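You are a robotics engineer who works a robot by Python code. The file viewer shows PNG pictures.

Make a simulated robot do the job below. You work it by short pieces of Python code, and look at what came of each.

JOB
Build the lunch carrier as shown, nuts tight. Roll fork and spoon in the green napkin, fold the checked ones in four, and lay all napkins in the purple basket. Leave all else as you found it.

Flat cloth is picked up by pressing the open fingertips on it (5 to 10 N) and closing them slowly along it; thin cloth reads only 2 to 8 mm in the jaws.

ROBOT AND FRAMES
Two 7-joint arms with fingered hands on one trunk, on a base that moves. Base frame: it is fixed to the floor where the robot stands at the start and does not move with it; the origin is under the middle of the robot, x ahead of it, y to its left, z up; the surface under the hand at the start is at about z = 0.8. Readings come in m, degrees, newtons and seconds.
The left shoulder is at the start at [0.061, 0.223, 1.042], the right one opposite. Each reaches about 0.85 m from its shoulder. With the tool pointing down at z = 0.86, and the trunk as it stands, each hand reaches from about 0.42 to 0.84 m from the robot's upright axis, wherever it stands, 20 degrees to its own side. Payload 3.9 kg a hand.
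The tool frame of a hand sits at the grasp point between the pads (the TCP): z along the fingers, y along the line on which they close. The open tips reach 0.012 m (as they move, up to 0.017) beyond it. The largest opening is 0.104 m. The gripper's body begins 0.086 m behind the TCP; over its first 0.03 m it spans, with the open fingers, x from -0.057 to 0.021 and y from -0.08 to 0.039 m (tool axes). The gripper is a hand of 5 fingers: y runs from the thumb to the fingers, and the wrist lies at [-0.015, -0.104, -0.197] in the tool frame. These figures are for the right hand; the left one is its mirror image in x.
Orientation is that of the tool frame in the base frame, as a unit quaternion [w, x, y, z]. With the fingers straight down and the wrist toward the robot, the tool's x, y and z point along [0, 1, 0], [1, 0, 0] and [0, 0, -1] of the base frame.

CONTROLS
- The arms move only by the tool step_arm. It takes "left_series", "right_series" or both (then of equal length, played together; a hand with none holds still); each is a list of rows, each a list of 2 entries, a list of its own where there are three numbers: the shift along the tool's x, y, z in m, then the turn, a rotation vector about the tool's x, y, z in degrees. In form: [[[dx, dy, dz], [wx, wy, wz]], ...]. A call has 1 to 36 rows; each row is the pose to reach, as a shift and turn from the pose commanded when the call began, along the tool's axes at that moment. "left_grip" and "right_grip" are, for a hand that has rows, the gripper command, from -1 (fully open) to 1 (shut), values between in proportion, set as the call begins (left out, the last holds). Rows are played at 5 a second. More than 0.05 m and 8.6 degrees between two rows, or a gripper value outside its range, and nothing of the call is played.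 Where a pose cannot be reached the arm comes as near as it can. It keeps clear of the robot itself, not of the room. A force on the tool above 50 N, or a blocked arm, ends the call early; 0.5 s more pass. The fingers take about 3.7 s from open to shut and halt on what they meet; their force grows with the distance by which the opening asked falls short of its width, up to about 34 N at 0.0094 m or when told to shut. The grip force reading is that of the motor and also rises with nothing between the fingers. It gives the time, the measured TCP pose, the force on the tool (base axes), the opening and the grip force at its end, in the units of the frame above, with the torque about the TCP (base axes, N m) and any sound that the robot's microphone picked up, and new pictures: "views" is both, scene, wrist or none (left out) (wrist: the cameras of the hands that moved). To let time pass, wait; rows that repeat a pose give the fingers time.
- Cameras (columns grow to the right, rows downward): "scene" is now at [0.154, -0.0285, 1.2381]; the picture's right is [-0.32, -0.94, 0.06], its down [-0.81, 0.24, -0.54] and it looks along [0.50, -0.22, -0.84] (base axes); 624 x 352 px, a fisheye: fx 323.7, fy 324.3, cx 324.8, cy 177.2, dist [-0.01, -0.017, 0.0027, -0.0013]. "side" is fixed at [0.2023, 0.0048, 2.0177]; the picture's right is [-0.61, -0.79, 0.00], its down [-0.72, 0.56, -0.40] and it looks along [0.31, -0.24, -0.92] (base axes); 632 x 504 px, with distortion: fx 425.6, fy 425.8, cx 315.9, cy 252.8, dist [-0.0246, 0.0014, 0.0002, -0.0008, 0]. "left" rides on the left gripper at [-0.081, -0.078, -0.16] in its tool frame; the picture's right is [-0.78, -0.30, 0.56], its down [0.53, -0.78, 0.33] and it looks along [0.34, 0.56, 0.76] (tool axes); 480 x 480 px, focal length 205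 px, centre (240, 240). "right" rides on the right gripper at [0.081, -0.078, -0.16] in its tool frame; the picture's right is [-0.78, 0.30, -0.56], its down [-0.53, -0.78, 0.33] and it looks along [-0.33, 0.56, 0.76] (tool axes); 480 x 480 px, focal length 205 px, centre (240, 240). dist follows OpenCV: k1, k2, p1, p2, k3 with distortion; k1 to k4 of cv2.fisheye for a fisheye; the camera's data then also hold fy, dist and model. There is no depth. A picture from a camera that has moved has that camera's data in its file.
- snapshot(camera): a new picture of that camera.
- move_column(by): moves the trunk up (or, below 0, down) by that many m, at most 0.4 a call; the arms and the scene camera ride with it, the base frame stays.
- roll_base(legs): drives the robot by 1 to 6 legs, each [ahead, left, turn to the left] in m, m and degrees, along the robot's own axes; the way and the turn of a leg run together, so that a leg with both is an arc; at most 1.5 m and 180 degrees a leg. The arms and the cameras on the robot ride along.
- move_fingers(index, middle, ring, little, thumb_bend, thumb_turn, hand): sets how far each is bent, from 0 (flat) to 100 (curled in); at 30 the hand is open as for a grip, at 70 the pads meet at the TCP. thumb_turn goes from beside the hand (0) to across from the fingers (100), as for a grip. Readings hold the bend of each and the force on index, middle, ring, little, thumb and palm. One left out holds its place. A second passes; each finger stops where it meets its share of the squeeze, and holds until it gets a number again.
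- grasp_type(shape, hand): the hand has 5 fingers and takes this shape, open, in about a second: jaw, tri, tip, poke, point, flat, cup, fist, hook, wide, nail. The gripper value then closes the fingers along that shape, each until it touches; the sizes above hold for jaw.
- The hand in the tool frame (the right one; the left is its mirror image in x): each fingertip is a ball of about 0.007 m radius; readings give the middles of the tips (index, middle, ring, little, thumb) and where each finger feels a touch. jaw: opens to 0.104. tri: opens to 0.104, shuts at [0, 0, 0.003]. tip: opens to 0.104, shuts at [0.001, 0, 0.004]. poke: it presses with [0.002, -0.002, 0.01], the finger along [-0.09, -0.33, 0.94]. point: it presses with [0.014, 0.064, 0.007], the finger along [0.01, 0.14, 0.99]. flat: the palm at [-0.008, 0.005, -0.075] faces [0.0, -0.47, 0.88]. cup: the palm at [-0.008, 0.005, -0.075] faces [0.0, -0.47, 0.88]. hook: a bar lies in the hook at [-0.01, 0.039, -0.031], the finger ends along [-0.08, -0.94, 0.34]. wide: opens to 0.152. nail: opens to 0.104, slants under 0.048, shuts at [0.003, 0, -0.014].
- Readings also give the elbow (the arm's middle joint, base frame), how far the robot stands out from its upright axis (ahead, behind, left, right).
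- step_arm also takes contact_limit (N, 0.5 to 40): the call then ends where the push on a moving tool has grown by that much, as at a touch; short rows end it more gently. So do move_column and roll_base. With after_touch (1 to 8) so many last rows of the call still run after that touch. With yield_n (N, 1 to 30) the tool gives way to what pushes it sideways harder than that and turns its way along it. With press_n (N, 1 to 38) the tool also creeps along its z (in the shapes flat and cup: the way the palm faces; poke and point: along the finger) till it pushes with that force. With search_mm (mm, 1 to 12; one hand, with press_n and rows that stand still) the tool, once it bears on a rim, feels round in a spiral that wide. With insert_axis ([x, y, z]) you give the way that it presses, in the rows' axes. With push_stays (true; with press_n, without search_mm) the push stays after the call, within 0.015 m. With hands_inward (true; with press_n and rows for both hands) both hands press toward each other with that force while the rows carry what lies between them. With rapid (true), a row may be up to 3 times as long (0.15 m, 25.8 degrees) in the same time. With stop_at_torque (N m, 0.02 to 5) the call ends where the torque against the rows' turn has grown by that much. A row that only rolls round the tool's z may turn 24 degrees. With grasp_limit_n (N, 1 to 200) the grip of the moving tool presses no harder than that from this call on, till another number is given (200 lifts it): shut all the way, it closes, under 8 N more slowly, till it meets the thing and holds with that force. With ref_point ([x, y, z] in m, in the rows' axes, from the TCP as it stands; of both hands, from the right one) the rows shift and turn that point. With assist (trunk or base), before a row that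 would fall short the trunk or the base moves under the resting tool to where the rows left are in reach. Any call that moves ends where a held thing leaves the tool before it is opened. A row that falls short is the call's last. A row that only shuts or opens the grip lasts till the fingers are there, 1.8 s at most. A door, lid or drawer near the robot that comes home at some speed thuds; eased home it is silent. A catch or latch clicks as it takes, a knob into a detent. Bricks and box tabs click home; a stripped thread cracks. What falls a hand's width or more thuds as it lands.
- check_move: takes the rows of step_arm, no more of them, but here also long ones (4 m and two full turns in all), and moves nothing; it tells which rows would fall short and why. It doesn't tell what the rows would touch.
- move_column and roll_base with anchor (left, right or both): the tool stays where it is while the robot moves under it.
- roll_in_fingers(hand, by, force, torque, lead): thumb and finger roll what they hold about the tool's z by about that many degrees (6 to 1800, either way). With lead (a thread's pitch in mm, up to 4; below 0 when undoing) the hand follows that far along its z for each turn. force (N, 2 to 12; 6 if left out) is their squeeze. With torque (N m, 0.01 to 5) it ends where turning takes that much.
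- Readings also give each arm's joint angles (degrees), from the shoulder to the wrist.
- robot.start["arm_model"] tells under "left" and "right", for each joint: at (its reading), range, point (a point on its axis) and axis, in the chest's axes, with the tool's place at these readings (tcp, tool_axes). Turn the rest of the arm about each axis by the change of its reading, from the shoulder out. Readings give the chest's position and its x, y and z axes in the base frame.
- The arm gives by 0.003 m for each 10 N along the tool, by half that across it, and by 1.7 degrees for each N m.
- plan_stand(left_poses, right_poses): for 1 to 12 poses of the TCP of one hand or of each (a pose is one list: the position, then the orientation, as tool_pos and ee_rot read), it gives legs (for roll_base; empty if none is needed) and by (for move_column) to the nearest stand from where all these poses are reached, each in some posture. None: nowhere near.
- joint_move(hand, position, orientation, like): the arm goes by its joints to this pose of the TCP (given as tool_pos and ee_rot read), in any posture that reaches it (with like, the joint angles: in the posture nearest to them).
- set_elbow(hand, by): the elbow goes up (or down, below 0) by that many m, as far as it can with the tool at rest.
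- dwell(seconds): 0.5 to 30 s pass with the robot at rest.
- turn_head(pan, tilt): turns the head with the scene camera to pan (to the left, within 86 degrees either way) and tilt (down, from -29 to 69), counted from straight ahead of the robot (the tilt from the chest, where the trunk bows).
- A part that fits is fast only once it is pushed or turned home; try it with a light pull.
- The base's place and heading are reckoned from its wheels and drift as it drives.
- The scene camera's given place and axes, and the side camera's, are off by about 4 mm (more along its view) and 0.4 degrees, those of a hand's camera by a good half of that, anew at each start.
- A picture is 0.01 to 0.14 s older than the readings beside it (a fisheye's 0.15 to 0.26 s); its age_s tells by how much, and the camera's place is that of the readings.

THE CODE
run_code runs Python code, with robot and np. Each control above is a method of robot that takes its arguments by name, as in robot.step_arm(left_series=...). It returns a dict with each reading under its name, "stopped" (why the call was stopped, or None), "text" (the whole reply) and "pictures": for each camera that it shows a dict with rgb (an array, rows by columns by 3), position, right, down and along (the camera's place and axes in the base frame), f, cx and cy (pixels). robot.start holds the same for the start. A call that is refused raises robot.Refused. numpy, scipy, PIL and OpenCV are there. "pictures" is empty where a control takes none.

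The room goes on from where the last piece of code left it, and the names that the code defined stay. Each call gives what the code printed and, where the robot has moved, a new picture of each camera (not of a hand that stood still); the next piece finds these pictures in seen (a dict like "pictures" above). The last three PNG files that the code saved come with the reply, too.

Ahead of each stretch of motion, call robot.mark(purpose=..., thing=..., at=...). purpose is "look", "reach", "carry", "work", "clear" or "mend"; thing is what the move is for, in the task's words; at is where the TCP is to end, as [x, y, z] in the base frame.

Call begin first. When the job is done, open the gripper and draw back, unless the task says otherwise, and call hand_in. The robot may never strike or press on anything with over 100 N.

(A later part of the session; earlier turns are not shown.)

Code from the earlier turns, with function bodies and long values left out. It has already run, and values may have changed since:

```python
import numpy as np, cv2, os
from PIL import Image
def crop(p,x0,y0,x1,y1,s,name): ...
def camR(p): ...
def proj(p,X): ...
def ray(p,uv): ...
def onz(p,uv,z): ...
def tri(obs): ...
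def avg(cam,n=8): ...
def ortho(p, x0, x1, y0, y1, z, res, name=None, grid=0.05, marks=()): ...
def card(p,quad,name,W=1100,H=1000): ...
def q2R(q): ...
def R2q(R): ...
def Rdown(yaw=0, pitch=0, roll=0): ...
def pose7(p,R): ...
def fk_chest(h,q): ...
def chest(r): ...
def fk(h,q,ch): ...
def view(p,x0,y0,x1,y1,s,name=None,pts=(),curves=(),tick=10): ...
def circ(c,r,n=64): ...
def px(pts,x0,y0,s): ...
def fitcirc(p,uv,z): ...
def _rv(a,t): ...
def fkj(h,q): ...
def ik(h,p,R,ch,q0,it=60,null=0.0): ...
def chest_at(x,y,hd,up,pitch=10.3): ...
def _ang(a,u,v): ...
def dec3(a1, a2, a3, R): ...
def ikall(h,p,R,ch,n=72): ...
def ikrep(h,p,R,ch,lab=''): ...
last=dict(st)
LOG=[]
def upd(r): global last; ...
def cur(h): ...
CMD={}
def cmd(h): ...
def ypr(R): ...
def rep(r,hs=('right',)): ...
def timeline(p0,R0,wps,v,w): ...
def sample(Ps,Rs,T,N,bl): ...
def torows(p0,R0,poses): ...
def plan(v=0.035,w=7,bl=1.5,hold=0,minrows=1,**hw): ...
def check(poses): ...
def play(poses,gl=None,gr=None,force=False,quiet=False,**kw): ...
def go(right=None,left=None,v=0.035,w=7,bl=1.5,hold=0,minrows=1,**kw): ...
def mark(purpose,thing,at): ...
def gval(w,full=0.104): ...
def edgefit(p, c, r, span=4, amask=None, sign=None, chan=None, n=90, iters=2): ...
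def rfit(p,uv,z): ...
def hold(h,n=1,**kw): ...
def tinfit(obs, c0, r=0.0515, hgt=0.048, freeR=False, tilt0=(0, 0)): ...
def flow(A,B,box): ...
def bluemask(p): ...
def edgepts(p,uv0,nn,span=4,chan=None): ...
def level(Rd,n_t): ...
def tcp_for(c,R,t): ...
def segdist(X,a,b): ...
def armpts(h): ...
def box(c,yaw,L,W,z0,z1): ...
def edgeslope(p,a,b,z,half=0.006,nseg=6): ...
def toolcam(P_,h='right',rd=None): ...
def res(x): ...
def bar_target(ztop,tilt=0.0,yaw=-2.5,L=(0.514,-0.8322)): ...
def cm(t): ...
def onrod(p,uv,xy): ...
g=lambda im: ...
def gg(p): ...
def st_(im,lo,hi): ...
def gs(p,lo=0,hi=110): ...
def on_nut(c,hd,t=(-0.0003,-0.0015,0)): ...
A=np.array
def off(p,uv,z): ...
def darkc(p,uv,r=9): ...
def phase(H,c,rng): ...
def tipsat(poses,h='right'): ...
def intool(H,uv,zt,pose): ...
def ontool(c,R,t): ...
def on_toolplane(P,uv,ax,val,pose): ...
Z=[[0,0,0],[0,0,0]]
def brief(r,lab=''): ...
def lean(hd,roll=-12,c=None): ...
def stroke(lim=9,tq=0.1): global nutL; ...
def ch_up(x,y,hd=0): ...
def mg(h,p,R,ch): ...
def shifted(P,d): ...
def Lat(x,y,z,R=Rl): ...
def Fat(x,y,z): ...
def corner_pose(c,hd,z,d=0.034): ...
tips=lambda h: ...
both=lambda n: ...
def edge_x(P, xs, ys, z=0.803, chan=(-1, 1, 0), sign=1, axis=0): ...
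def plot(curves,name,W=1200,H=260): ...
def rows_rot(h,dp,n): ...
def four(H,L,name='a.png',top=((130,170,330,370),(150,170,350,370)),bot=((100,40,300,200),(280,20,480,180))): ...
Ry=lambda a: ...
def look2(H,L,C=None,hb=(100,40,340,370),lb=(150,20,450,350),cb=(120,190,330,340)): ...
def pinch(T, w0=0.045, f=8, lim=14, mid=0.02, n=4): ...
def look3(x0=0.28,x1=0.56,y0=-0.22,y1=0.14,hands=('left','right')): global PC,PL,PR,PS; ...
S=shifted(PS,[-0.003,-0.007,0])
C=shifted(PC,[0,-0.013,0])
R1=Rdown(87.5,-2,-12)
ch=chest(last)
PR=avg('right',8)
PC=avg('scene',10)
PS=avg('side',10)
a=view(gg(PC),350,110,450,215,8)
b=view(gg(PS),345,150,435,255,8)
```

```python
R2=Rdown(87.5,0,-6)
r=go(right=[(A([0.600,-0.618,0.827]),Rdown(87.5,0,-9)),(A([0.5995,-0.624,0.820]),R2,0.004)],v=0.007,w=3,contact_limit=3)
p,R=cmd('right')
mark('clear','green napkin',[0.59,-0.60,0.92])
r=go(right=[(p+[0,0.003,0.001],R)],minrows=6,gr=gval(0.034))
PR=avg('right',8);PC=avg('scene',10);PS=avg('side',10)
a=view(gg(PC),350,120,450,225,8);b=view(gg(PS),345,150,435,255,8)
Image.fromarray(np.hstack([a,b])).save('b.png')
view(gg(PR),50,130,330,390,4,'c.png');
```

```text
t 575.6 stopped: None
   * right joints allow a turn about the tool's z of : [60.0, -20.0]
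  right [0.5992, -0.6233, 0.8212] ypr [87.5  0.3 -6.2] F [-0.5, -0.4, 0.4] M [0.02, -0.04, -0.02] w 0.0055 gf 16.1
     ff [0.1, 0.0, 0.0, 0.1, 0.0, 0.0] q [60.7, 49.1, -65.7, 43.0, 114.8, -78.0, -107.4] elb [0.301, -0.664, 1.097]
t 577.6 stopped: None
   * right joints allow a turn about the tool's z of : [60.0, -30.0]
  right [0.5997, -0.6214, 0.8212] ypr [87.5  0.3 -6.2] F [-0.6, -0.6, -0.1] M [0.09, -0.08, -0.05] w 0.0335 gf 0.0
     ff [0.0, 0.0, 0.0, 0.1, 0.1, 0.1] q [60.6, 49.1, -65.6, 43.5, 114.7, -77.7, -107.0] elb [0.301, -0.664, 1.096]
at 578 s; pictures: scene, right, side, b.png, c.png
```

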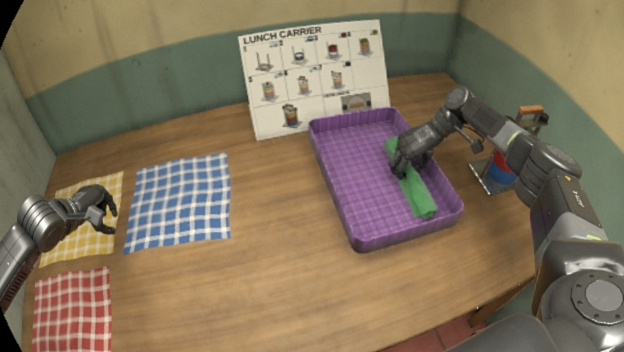

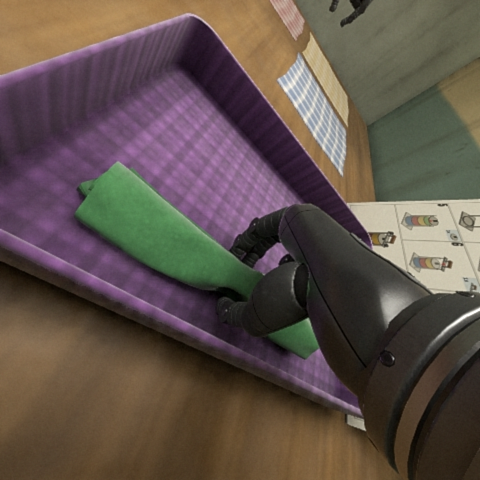

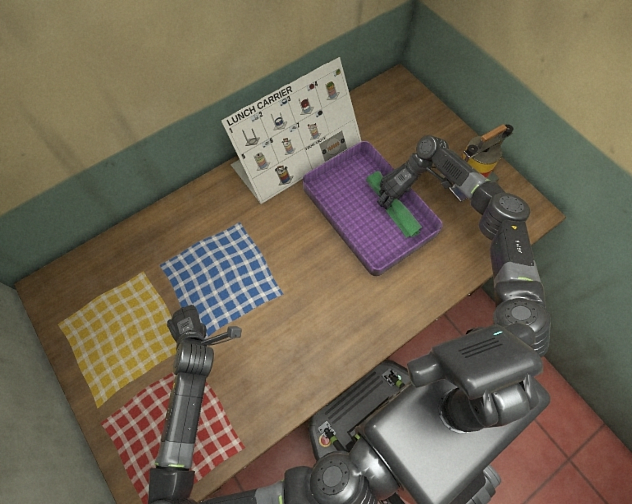

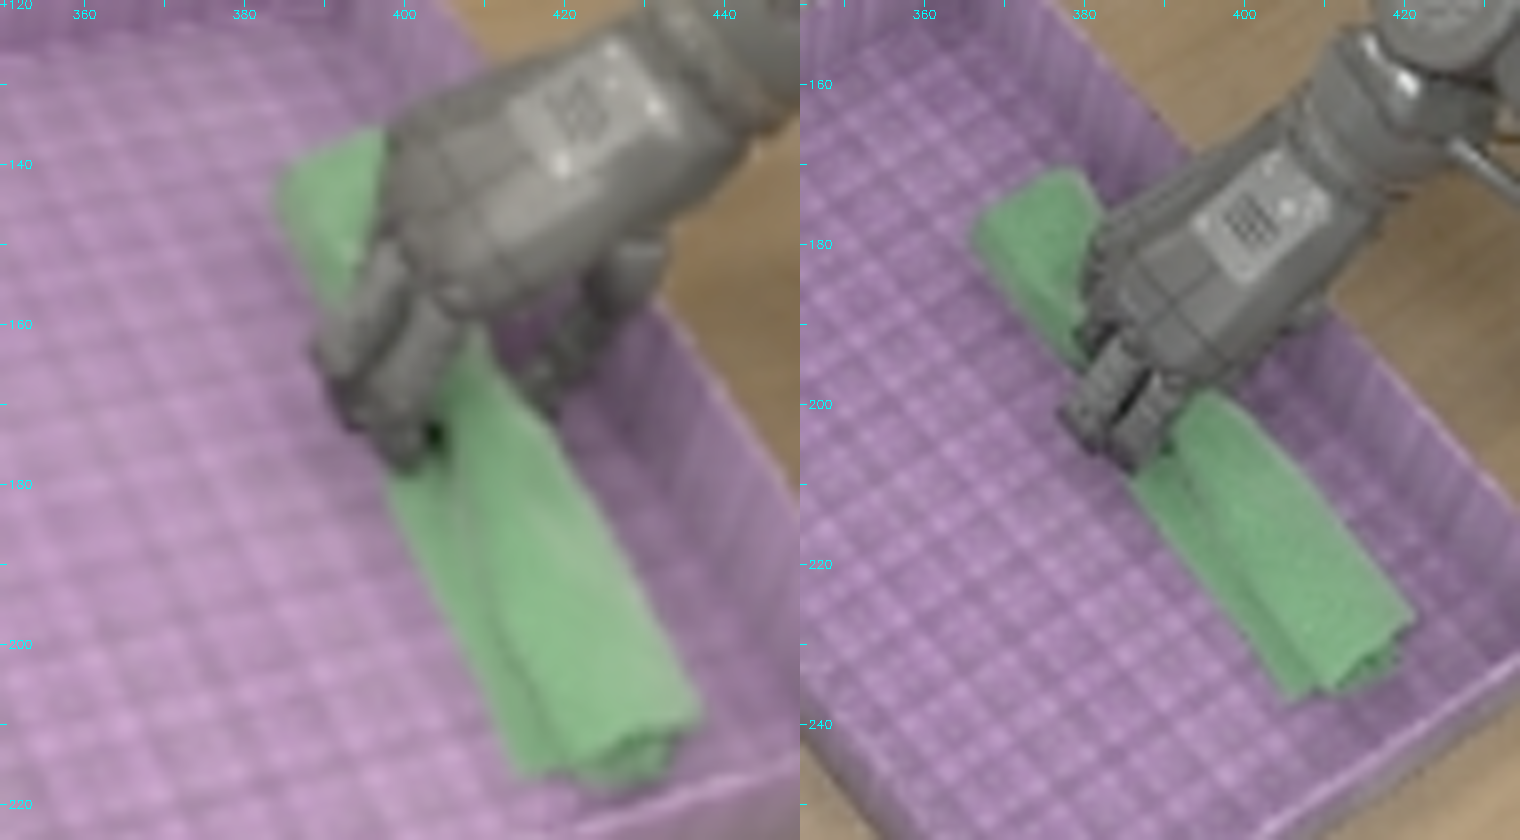

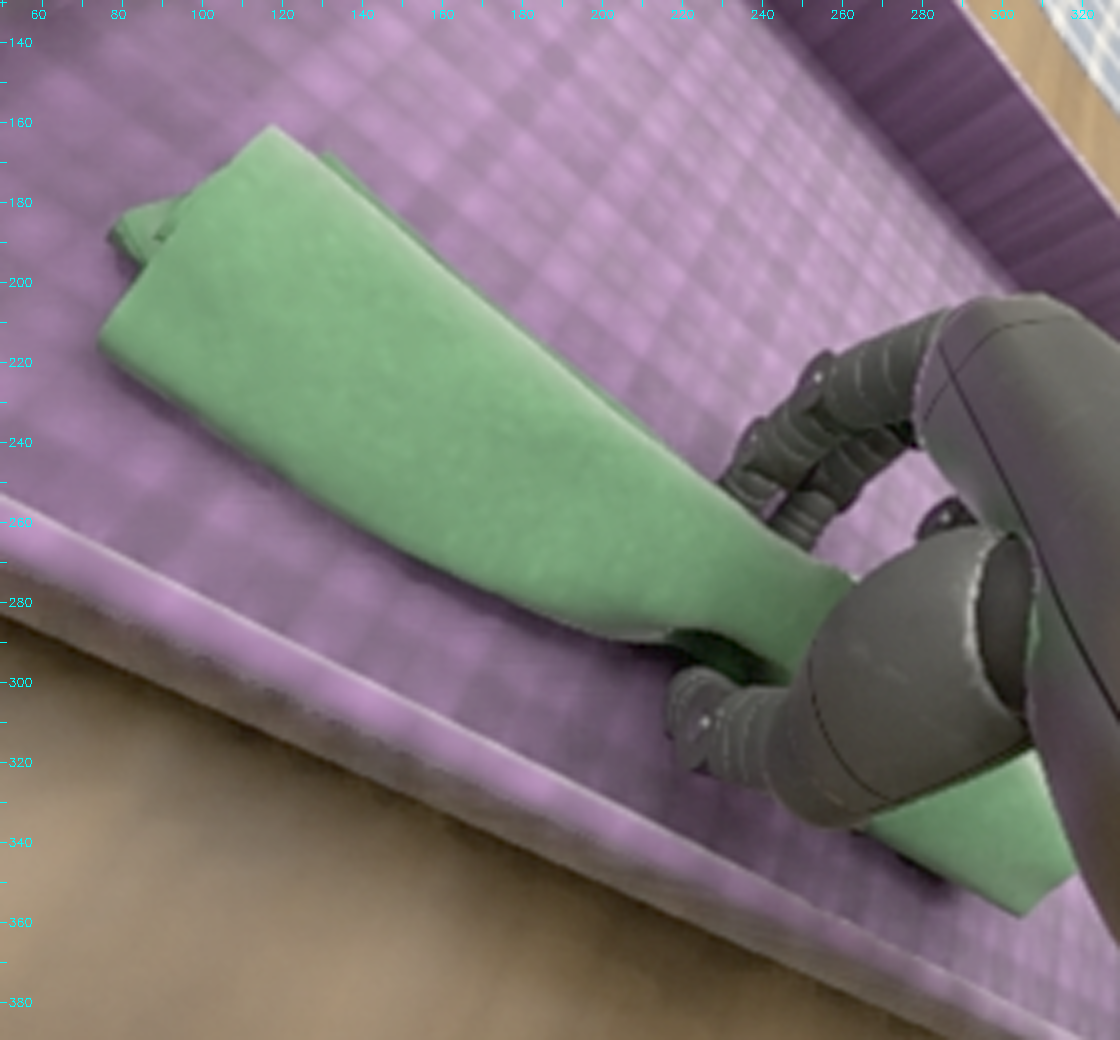

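```python
p,R=cmd('right')
r=go(right=[(p+[0,0.0,0.012],R,0.003),(p+[-0.002,0.004,0.05],Rdown(87.5,0,-8),0.012)],gr=gval(0.046),quiet=True)
PR=avg('right',4);view(gg(PR),50,130,360,420,3.5,'c.png')
mark('reach','blue checked napkin',[0.585,-0.15,0.86])
wp=[(A([0.585,-0.57,0.925]),Rdown(80,0,-8)),(A([0.57,-0.38,0.93]),Rdown(40,0,0)),(A([0.575,-0.19,0.895]),Rdown(0,2,8))]
r=go(right=wp,v=0.04,w=7,bl=2)
r=upd(robot.grasp_type(shape='tip',hand='right'))
PR=avg('right',8);PC=avg('scene',10);PS=avg('side',10);PL=avg('left',8)
a=view(gg(PC),350,120,470,235,7);b=view(gg(PS),345,150,445,255,7.667)
Image.fromarray(np.hstack([a[:800],b[:800]])).save('b.png')
kw=dict(x0=0.54,x1=0.92,y0=-0.23,y1=0.16,z=0.802,res=0.0007)
Image.fromarray(np.hstack([ortho(gg(PL),**kw),ortho(gg(PR),**kw),ortho(gg(shifted(PS,[-0.003,-0.007,0])),**kw)])).save('a.png')
```

```text
t 584.0 stopped: None
   * right joints allow a turn about the tool's z of : [120.0, -210.0]
  right [0.5742, -0.1899, 0.8963] ypr [0.4 1.9 8. ] F [-0.5, -0.6, -0.3] M [0.08, -0.1, 0.02] w 0.0441 gf 0.1
     ff [0.0, 0.0, 0.0, 0.0, 0.0, 0.0] q [61.6, 20.0, -76.4, 102.3, 27.0, -81.7, 79.4] elb [0.3761, -0.522, 1.054]
at 586 s; pictures: scene, right, side, c.png, b.png, a.png
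```

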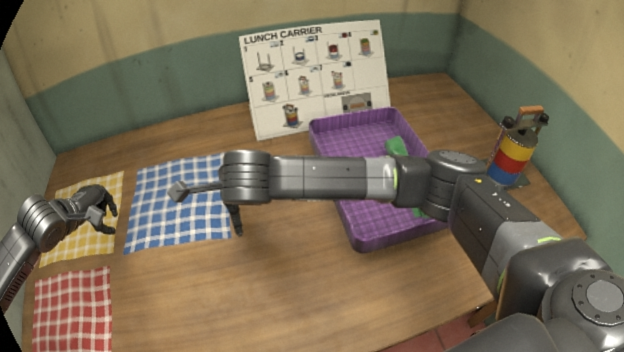

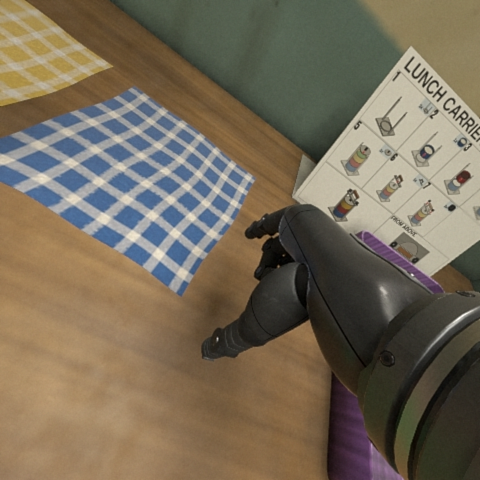

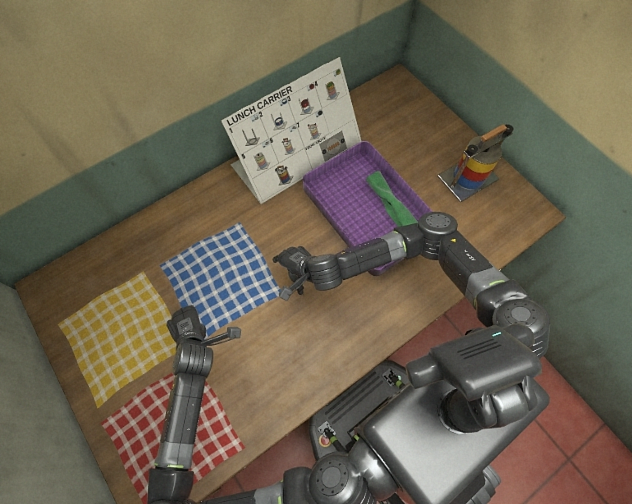

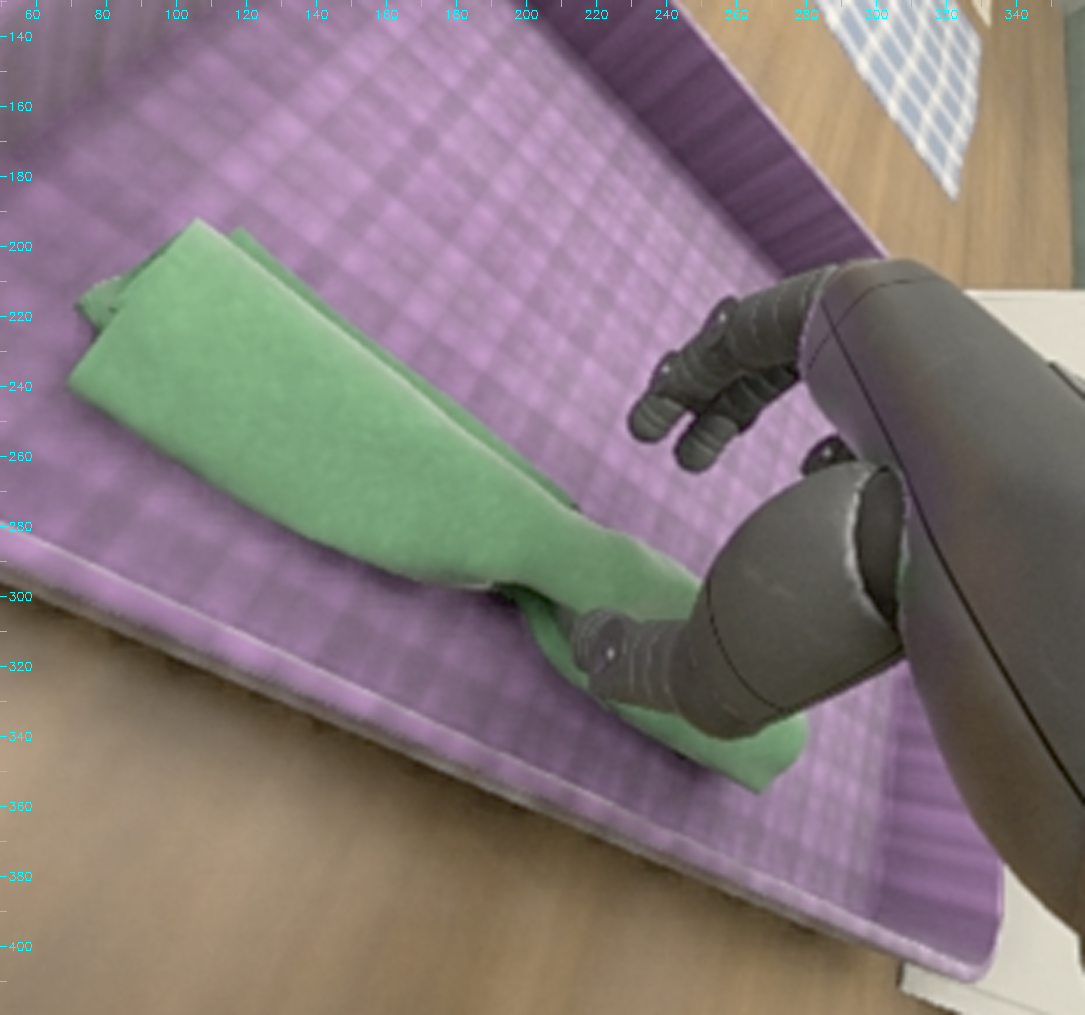

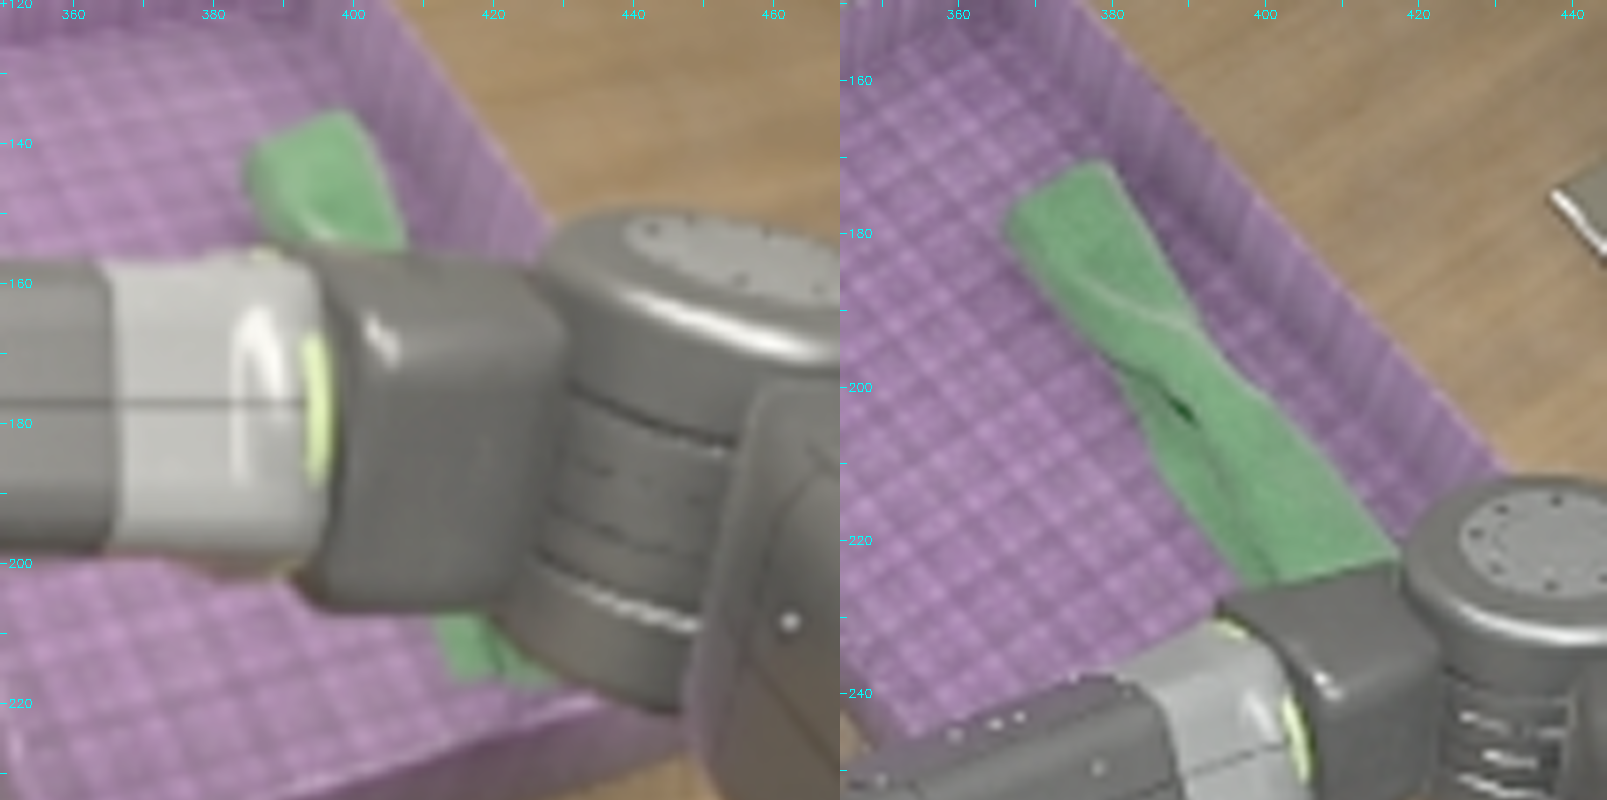

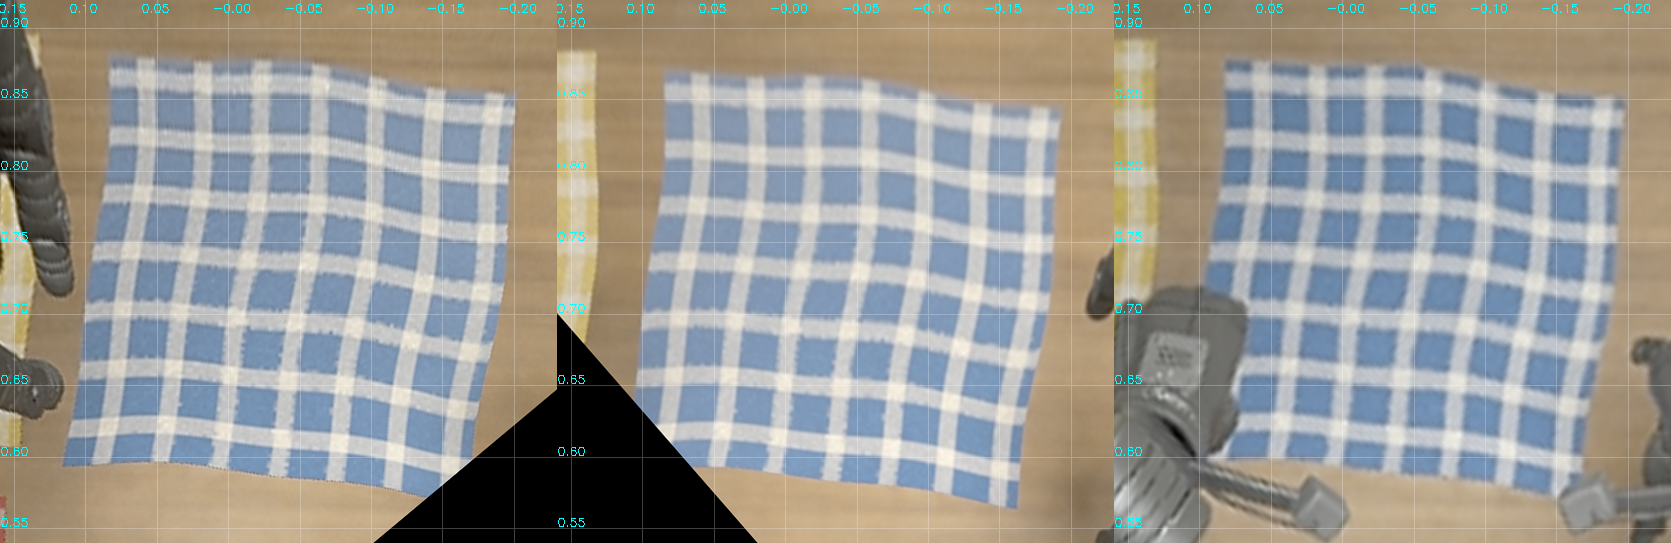

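```python
def gk(hs,v): return {('gl' if h=='left' else 'gr'):v for h in hs}
def press_close(hs,f=7,lim=11,mid=0.014,n=4):
    kw=lambda k:{h+'_series':[Z]*k for h in hs}
    r=upd(robot.step_arm(**kw(n),press_n=f))
    for h in hs: print(h,'press',r[h+'_tool_pos'],r[h+'_ft_force'],r[h+'_finger forces'],r[h+'_grip_width'],r[h+'_fingertips'][0],r[h+'_fingertips'][4])
    r=upd(robot.step_arm(**kw(1),press_n=f,**{h+'_grip':gval(mid) for h in hs}))
    for h in hs: CMD.pop(h,None)
    r=play({h:[cmd(h)] for h in hs},force=True,quiet=True,grasp_limit_n=lim,**gk(hs,1))
    for h in hs:
        CMD.pop(h,None); print(h,'shut',r['time'],r[h+'_tool_pos'],r[h+'_ft_force'],'w',r[h+'_grip_width'],'gf',r[h+'_grasp_force'],r[h+'_fingertips'][0],r[h+'_fingertips'][4])
    return r
def cams(name='b.png',hs=('left','right'),box=(0,0,480,480),s=1.6):
    global PL,PR
    ims=[]
    for h in hs:
        P=avg(h,4)
        if h=='left': PL=P; b=(480-box[2],box[1],480-box[0],box[3])
        else: PR=P; b=box
        ims.append(view(gg(P),*b,s,tick=20))
    Image.fromarray(np.hstack(ims)).save(name)
TR=(A([0.591,-0.146,0.815]),Rdown(-7,0.6,8)); TL=(A([0.616,0.089,0.815]),Rdown(-4,0.6,-4))
mark('reach','blue checked napkin',TR[0])
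up=lambda T,d:(T[0]+[0,0,d],T[1])
r=go(right=[up(TR,0.035),up(TR,0.008)],left=[up(TL,0.04),up(TL,0.008)],v=0.012,w=3,minrows=12,gl=gval(0.032),gr=gval(0.032))
print(r['left_fingertips'],r['right_fingertips'])
cams(box=(120,160,330,370),s=3.6)
```

```text
t 589.5 stopped: None
   * left joints allow a turn about the tool's z of : [120.0, -160.0]
   * right joints allow a turn about the tool's z of : [80.0, -60.0]
  right [0.5904, -0.1456, 0.8237] ypr [-6.8  0.7  8.1] F [-0.2, -0.6, 0.2] M [0.08, -0.02, 0.03] w 0.0296 gf 0.0
     ff [0.0, 0.0, 0.1, 0.0, 0.0, 0.0] q [57.0, 9.1, -80.1, 85.4, 19.5, -77.7, 86.4] elb [0.373, -0.461, 1.025]
  left [0.6155, 0.0885, 0.8237] ypr [-4.2  0.5 -3.8] F [0.0, -0.2, -0.1] M [0.01, 0.01, 0.02] w 0.0308 gf 0.1
     ff [0.1, 0.0, 0.1, 0.0, 0.0, 0.0] q [49.9, 56.0, -66.5, 93.9, 45.3, -47.3, 42.8] elb [0.258, 0.279, 1.08]
[[0.0004, 0.0237, 0.0041], [0.0083, -0.0033, -0.0469], [0.0247, -0.0064, -0.056], [0.036, -0.0074, -0.0623], [-0.0002, -0.0239, 0.0033]] [[-0.0001, 0.0219, 0.0038], [-0.0089, -0.0042, -0.0472], [-0.0256, -0.0062, -0.0546], [-0.0361, -0.0074, -0.0616], [-0.0003, -0.0244, 0.0031]]
at 590 s; pictures: scene, right, left, side, b.png
```

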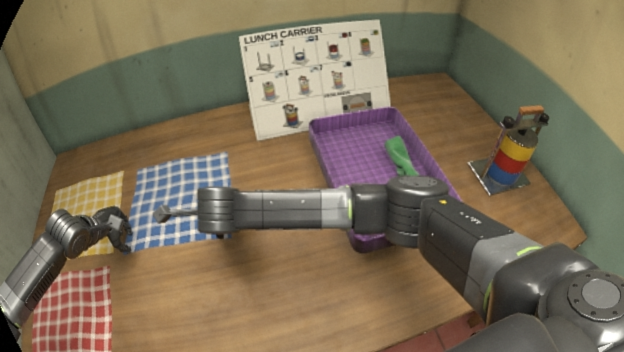

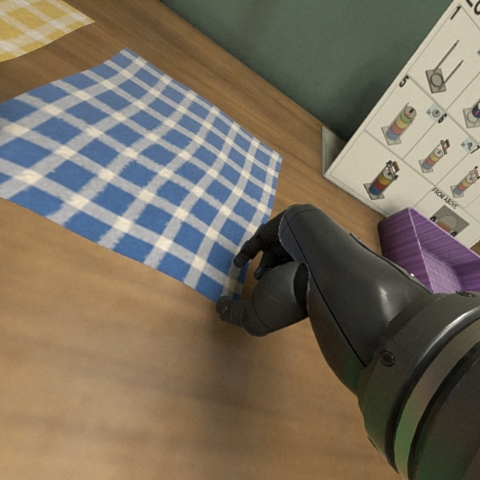

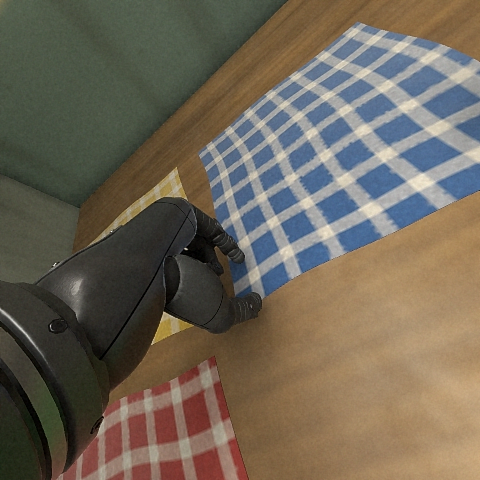

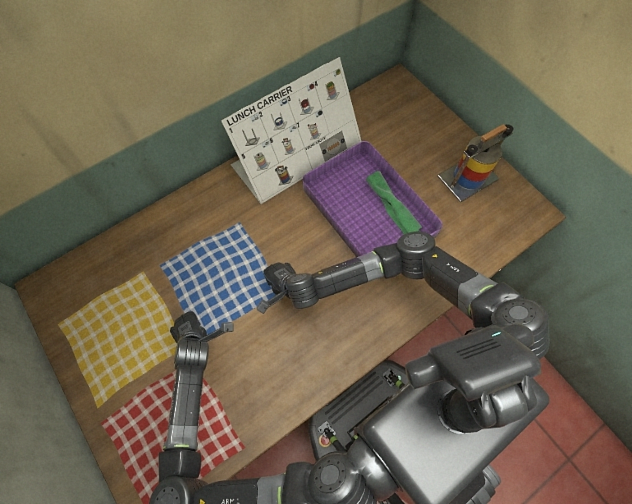

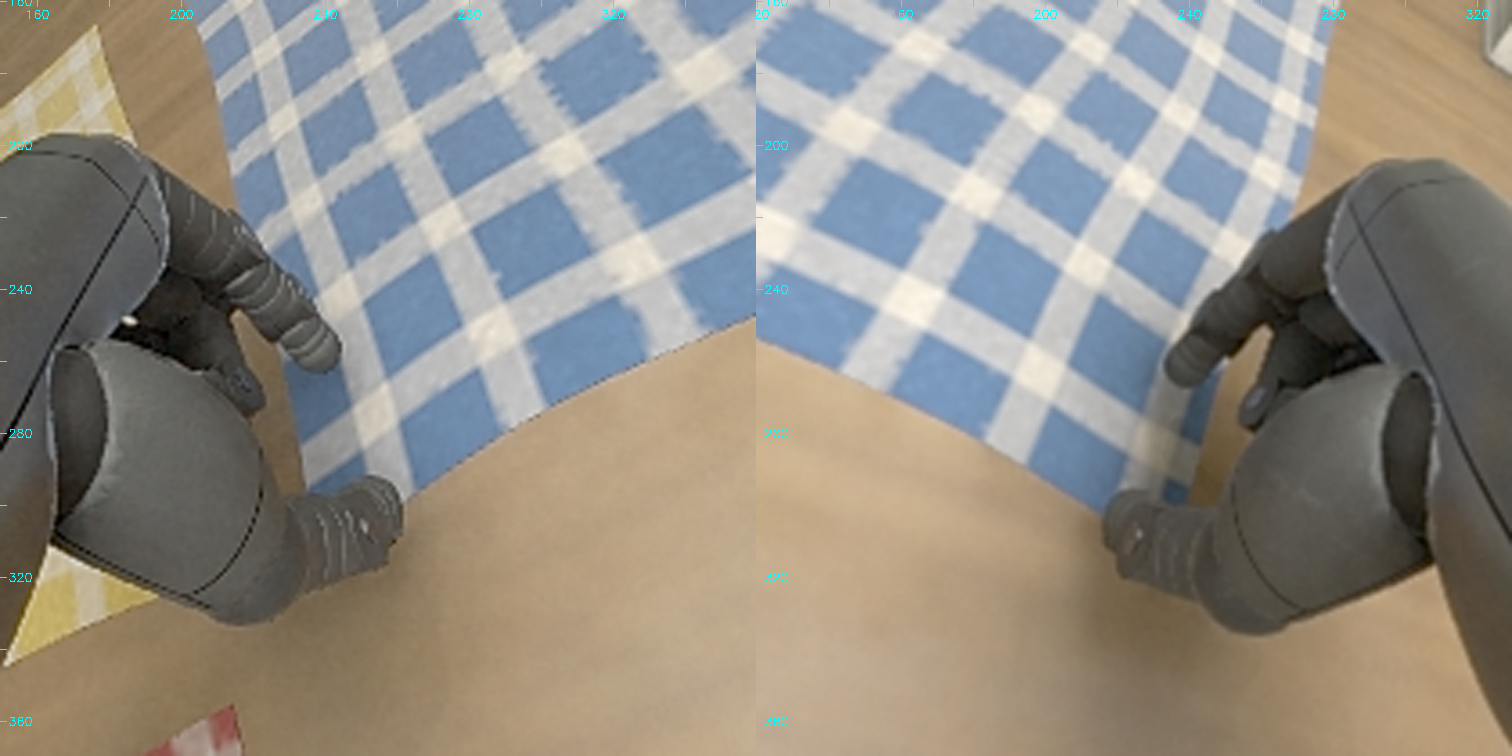

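```python
def landing(T,name='a.png',half=0.06,z=0.802):
    ims=[]
    for h,(p,R) in T.items():
        P=avg(h,4); ft=A(last[h+'_fingertips']); m=[tuple((p+R@ft[i])[:2])+(0.007,) for i in (0,4)]
        ims.append(ortho(gg(P),p[0]-half,p[0]+half,p[1]-half,p[1]+half,z,half/300,grid=0.02,marks=m))
    Image.fromarray(np.hstack(ims)).save(name)
landing({'left':TL,'right':TR})
```

```text
at 590 s; pictures: a.png
```

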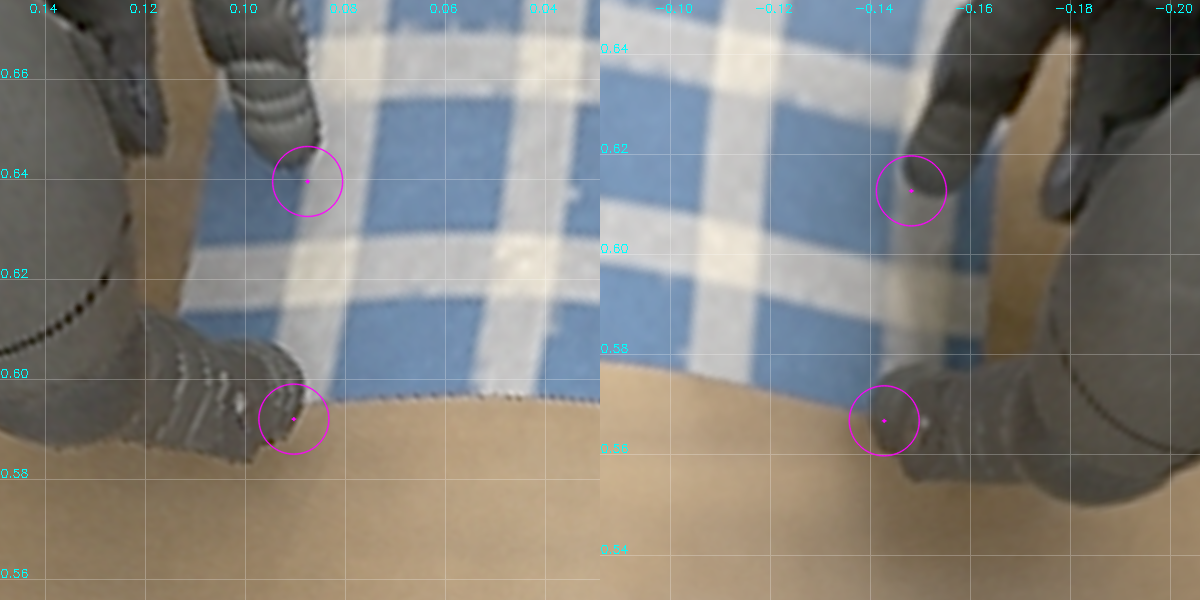

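```python
r=go(right=[TR],left=[TL],v=0.005,quiet=True)
press_close(['left','right'])
pl,Rl=cur('left');pr,Rr=cur('right')
mark('work','blue checked napkin',pr+[-0.01,0,0.04])
r=go(right=[(pr+[0,0,0.012],Rr,0.004),(pr+[0.0,0,0.04],Rr)],left=[(pl+[0,0,0.012],Rl,0.004),(pl+[0.0,0,0.04],Rl)],v=0.009)
cams(box=(0,60,340,400),s=2.3)
```

```text
left press [0.616, 0.0883, 0.8117] [-0.2, 0.6, 7.0] [0.0, 0.1, 0.1, 0.0, 3.5, 0.0] 0.0331 [0.0004, 0.0237, 0.0041] [-0.0002, -0.0239, 0.0033]
right press [0.5905, -0.1449, 0.812] [-0.9, -1.0, 6.8] [0.0, 0.0, 0.0, 0.1, 5.1, 0.1] 0.0312 [0.0, 0.023, 0.0042] [-0.0003, -0.0244, 0.0031]
left shut 595.5 [0.6159, 0.0876, 0.8111] [-0.9, 0.0, 2.2] w 0.0055 gf 10.6 [-0.0019, 0.0058, 0.0027] [-0.0013, -0.0078, 0.0025]
right shut 595.5 [0.5917, -0.1429, 0.8128] [-2.8, -0.4, 5.4] w 0.0 gf 10.8 [0.0023, 0.0034, 0.0038] [0.0006, -0.0068, 0.0035]
t 597.7 stopped: None
   * left joints allow a turn about the tool's z of : [120.0, -170.0]
   * right joints allow a turn about the tool's z of : [80.0, -70.0]
  right [0.5927, -0.144, 0.8497] ypr [-6.8  1.   8.2] F [-0.4, -0.6, -0.1] M [0.07, -0.06, 0.02] w 0.0 gf 3.1
     ff [0.0, 0.0, 0.0, 0.0, 0.0, 0.0] q [58.2, 9.0, -77.7, 87.5, 20.6, -80.8, 84.8] elb [0.377, -0.461, 1.031]
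  left [0.6168, 0.0879, 0.85] ypr [-4.2  0.8 -3.9] F [0.2, -0.3, -0.2] M [0.02, 0.02, 0.01] w 0.0055 gf 11.3
     ff [0.0, 0.0, 0.0, 0.0, 0.0, 0.1] q [51.5, 57.1, -64.8, 96.4, 47.4, -50.4, 42.0] elb [0.257, 0.283, 1.089]
at 598 s; pictures: scene, right, left, side, b.png
```

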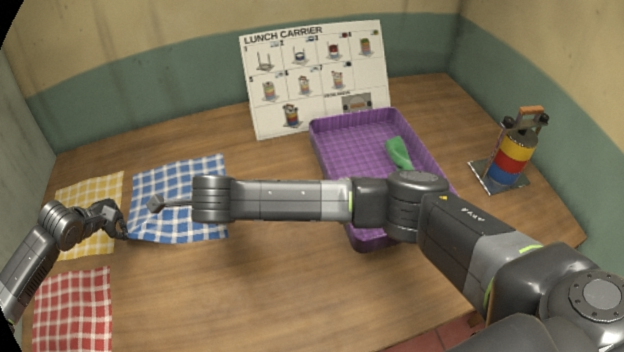

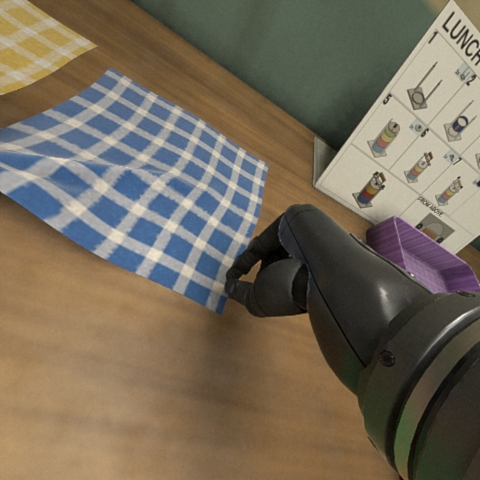

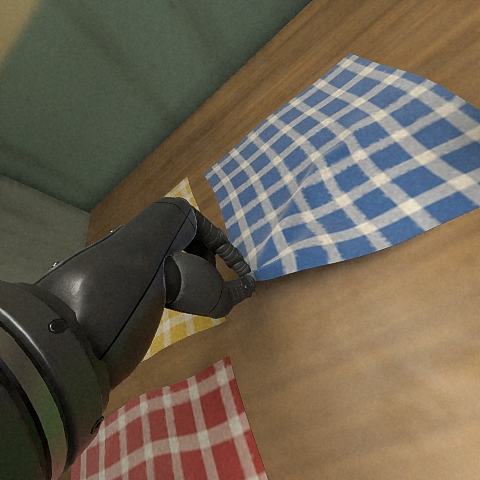

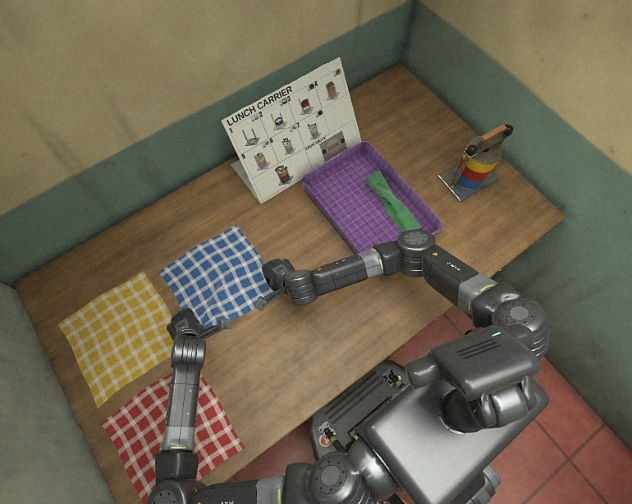

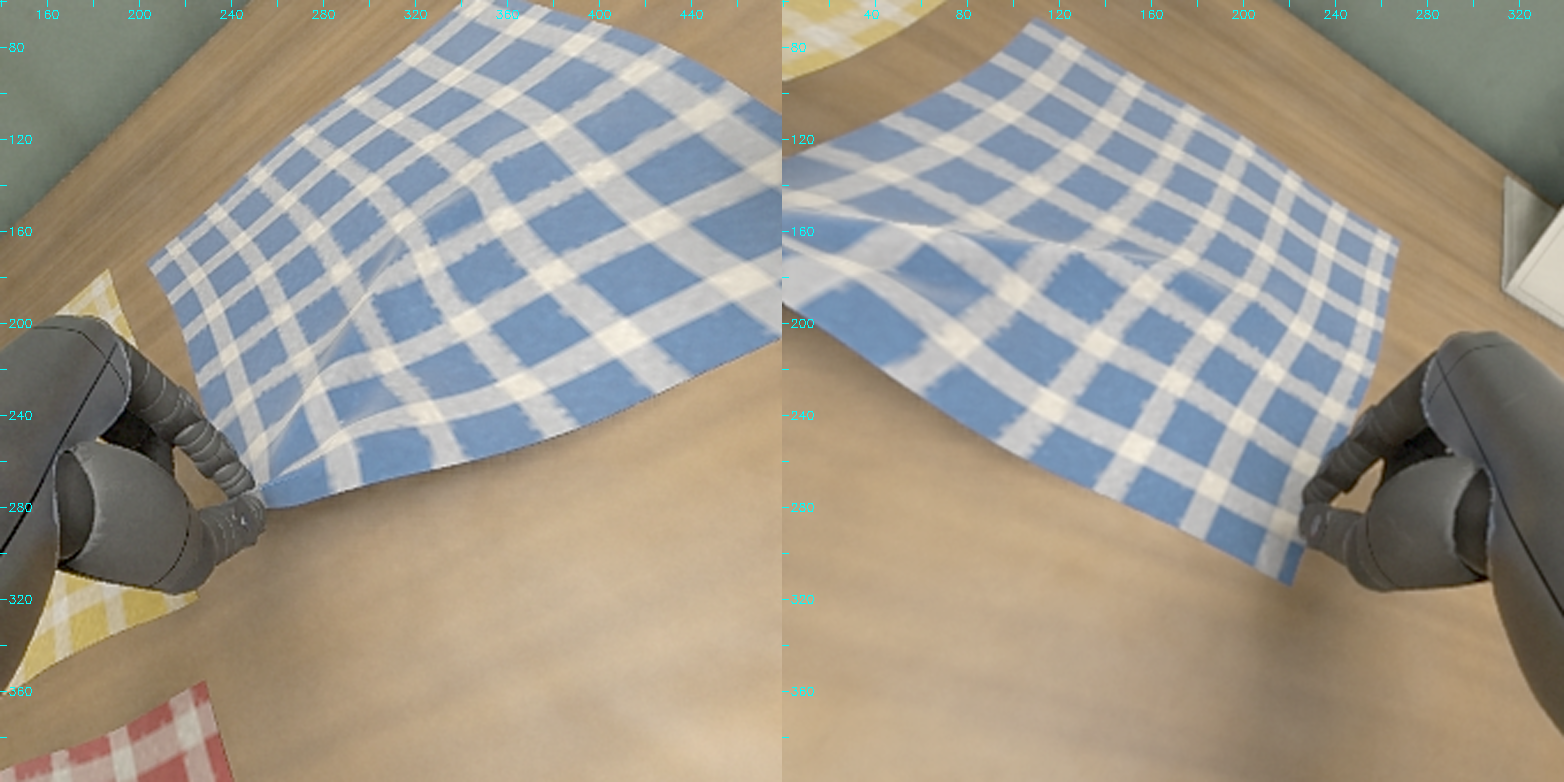

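```python
PR=avg('right',6)
ortho(gg(PR),0.53,0.67,-0.21,-0.07,0.802,0.0002,'a.png',grid=0.02);
for l in LOG[-8:]:
    print(l['time'],l.get('right_tool_pos'),l.get('right_ft_force'),l.get('right_finger forces'),l.get('right_grip_width'),l.get('right_fingertips')[0],l.get('right_fingertips')[4],'|',l.get('left_ft_force'),l.get('left_finger forces'),l.get('left_grip_width'))
```

```text
584.0 [0.5742, -0.1899, 0.8963] [-0.5, -0.6, -0.3] [0.0, 0.0, 0.0, 0.0, 0.0, 0.0] 0.0441 [0.0087, 0.0305, 0.0046] [0.0001, -0.031, 0.0027] | [0.2, 0.0, -0.2] [0.1, 0.1, 0.0, 0.0, 0.0, 0.0] 0.025
584.9 [0.5741, -0.19, 0.8964] [-0.6, -0.5, -0.3] [0.1, 0.0, 0.0, 0.0, 0.1, 0.0] 0.0917 [0.0002, 0.0578, 0.0022] [0.0002, -0.0588, 0.0025] | [0.1, 0.0, -0.3] [0.0, 0.0, 0.1, 0.0, 0.1, 0.1] 0.025
589.5 [0.5904, -0.1456, 0.8237] [-0.2, -0.6, 0.2] [0.0, 0.0, 0.1, 0.0, 0.0, 0.0] 0.0296 [-0.0001, 0.0219, 0.0038] [-0.0003, -0.0244, 0.0031] | [0.0, -0.2, -0.1] [0.1, 0.0, 0.1, 0.0, 0.0, 0.0] 0.0308
590.6 [0.5903, -0.1453, 0.8163] [-0.7, -0.7, 0.2] [0.0, 0.0, 0.0, 0.0, 0.0, 0.0] 0.0296 [-0.0001, 0.0219, 0.0038] [-0.0003, -0.0244, 0.0031] | [0.1, 0.0, 0.0] [0.0, 0.0, 0.0, 0.0, 0.1, 0.0] 0.0308
592.0 [0.5905, -0.1449, 0.812] [-0.9, -1.0, 6.8] [0.0, 0.0, 0.0, 0.1, 5.1, 0.1] 0.0312 [0.0, 0.023, 0.0042] [-0.0003, -0.0244, 0.0031] | [-0.2, 0.6, 7.0] [0.0, 0.1, 0.1, 0.0, 3.5, 0.0] 0.0331
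594.1 [0.593, -0.1438, 0.8126] [0.5, -0.6, 5.3] [0.0, 0.0, 0.1, 0.0, 5.5, 0.0] 0.0164 [0.0002, 0.0194, 0.0042] [-0.0001, -0.0171, 0.0032] | [-0.3, -0.2, 2.7] [0.1, 0.0, 0.0, 0.0, 2.7, 0.0] 0.0113
595.5 [0.5917, -0.1429, 0.8128] [-2.8, -0.4, 5.4] [0.0, 0.0, 0.0, 0.1, 9.4, 0.0] 0.0 [0.0023, 0.0034, 0.0038] [0.0006, -0.0068, 0.0035] | [-0.9, 0.0, 2.2] [0.0, 0.0, 0.0, 0.0, 2.1, 0.0] 0.0055
597.7 [0.5927, -0.144, 0.8497] [-0.4, -0.6, -0.1] [0.0, 0.0, 0.0, 0.0, 0.0, 0.0] 0.0 [0.0021, 0.0051, 0.0045] [-0.0003, -0.0064, 0.0022] | [0.2, -0.3, -0.2] [0.0, 0.0, 0.0, 0.0, 0.0, 0.1] 0.0055
at 598 s; pictures: a.png
```

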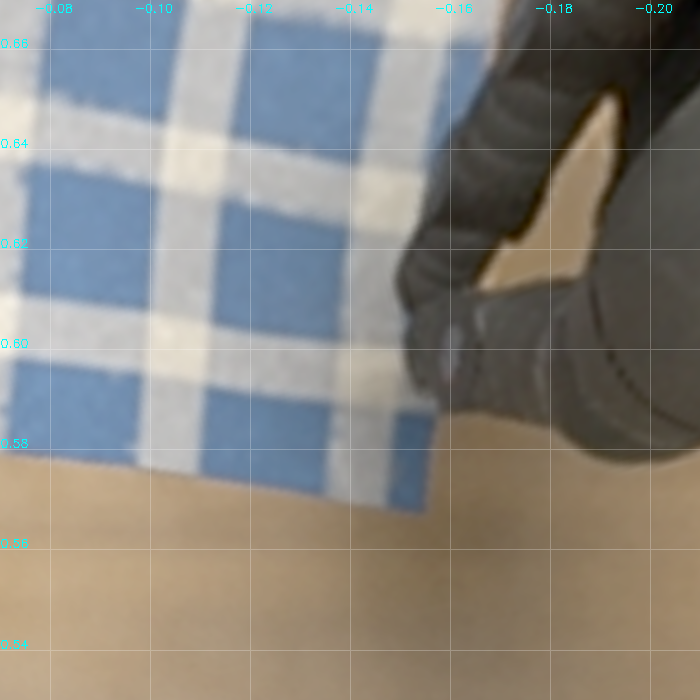

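```python
TR=(A([0.598,-0.137,0.815]),Rdown(-7,-1.3,3))
mark('mend','blue checked napkin',TR[0])
r=go(right=[up(TR,0.012),TR+(0.004,)],v=0.005,w=2,gr=gval(0.038),quiet=True)
r=upd(robot.step_arm(right_series=[Z]*4,press_n=8)); rep(r); print(r['right_fingertips'])
PR=avg('right',4);a=view(gg(PR),150,190,290,330,5)
r=upd(robot.step_arm(right_series=[Z]*1,press_n=8,right_grip=gval(0.014))); rep(r); print(r['right_fingertips'])
PR=avg('right',4);b=view(gg(PR),150,190,290,330,5)
Image.fromarray(np.hstack([a,b])).save('a.png');CMD.pop('right',None);
```

```text
t 601.4 stopped: None
   * left_mean force : [0.18, -0.15, -0.27]
   * right_mean force : [-0.57, -0.5, 5.71]
   * right_touch : [[0.003, 0.0277, 0.0124], None, None, None, None]
   * right joints allow a turn about the tool's z of : [60.0, -120.0]
  right [0.5993, -0.1376, 0.8117] ypr [-6.8 -0.5  3.1] F [-0.5, -0.5, 7.0] M [0.02, -0.28, 0.0] w 0.039 gf 0.1
     ff [3.9, 0.0, 0.0, 0.0, 0.0, 0.1] q [58.2, 4.0, -80.9, 77.0, 21.0, -78.7, 82.7] elb [0.378, -0.432, 1.03]
[[0.0, 0.0261, 0.0041], [-0.0095, -0.0044, -0.0462], [-0.0251, -0.0073, -0.0556], [-0.036, -0.0086, -0.0623], [0.0001, -0.0275, 0.0028]]
t 602.6 stopped: None
   * right joints allow a turn about the tool's z of : [60.0, -120.0]
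  right [0.5988, -0.1379, 0.8096] ypr [-6.9 -1.   3. ] F [-0.6, -1.1, 4.7] M [0.12, -0.05, 0.05] w 0.0172 gf 11.0
     ff [0.2, 0.1, 0.0, 0.1, 0.1, 0.1] q [58.1, 3.9, -80.8, 76.7, 21.3, -78.6, 82.4] elb [0.377, -0.431, 1.029]
[[0.0018, 0.0076, 0.0011], [-0.0075, -0.0037, -0.053], [-0.0254, -0.0076, -0.0598], [-0.0359, -0.007, -0.0659], [0.0013, -0.0087, 0.0004]]
at 603 s; pictures: scene, right, side, a.png
```

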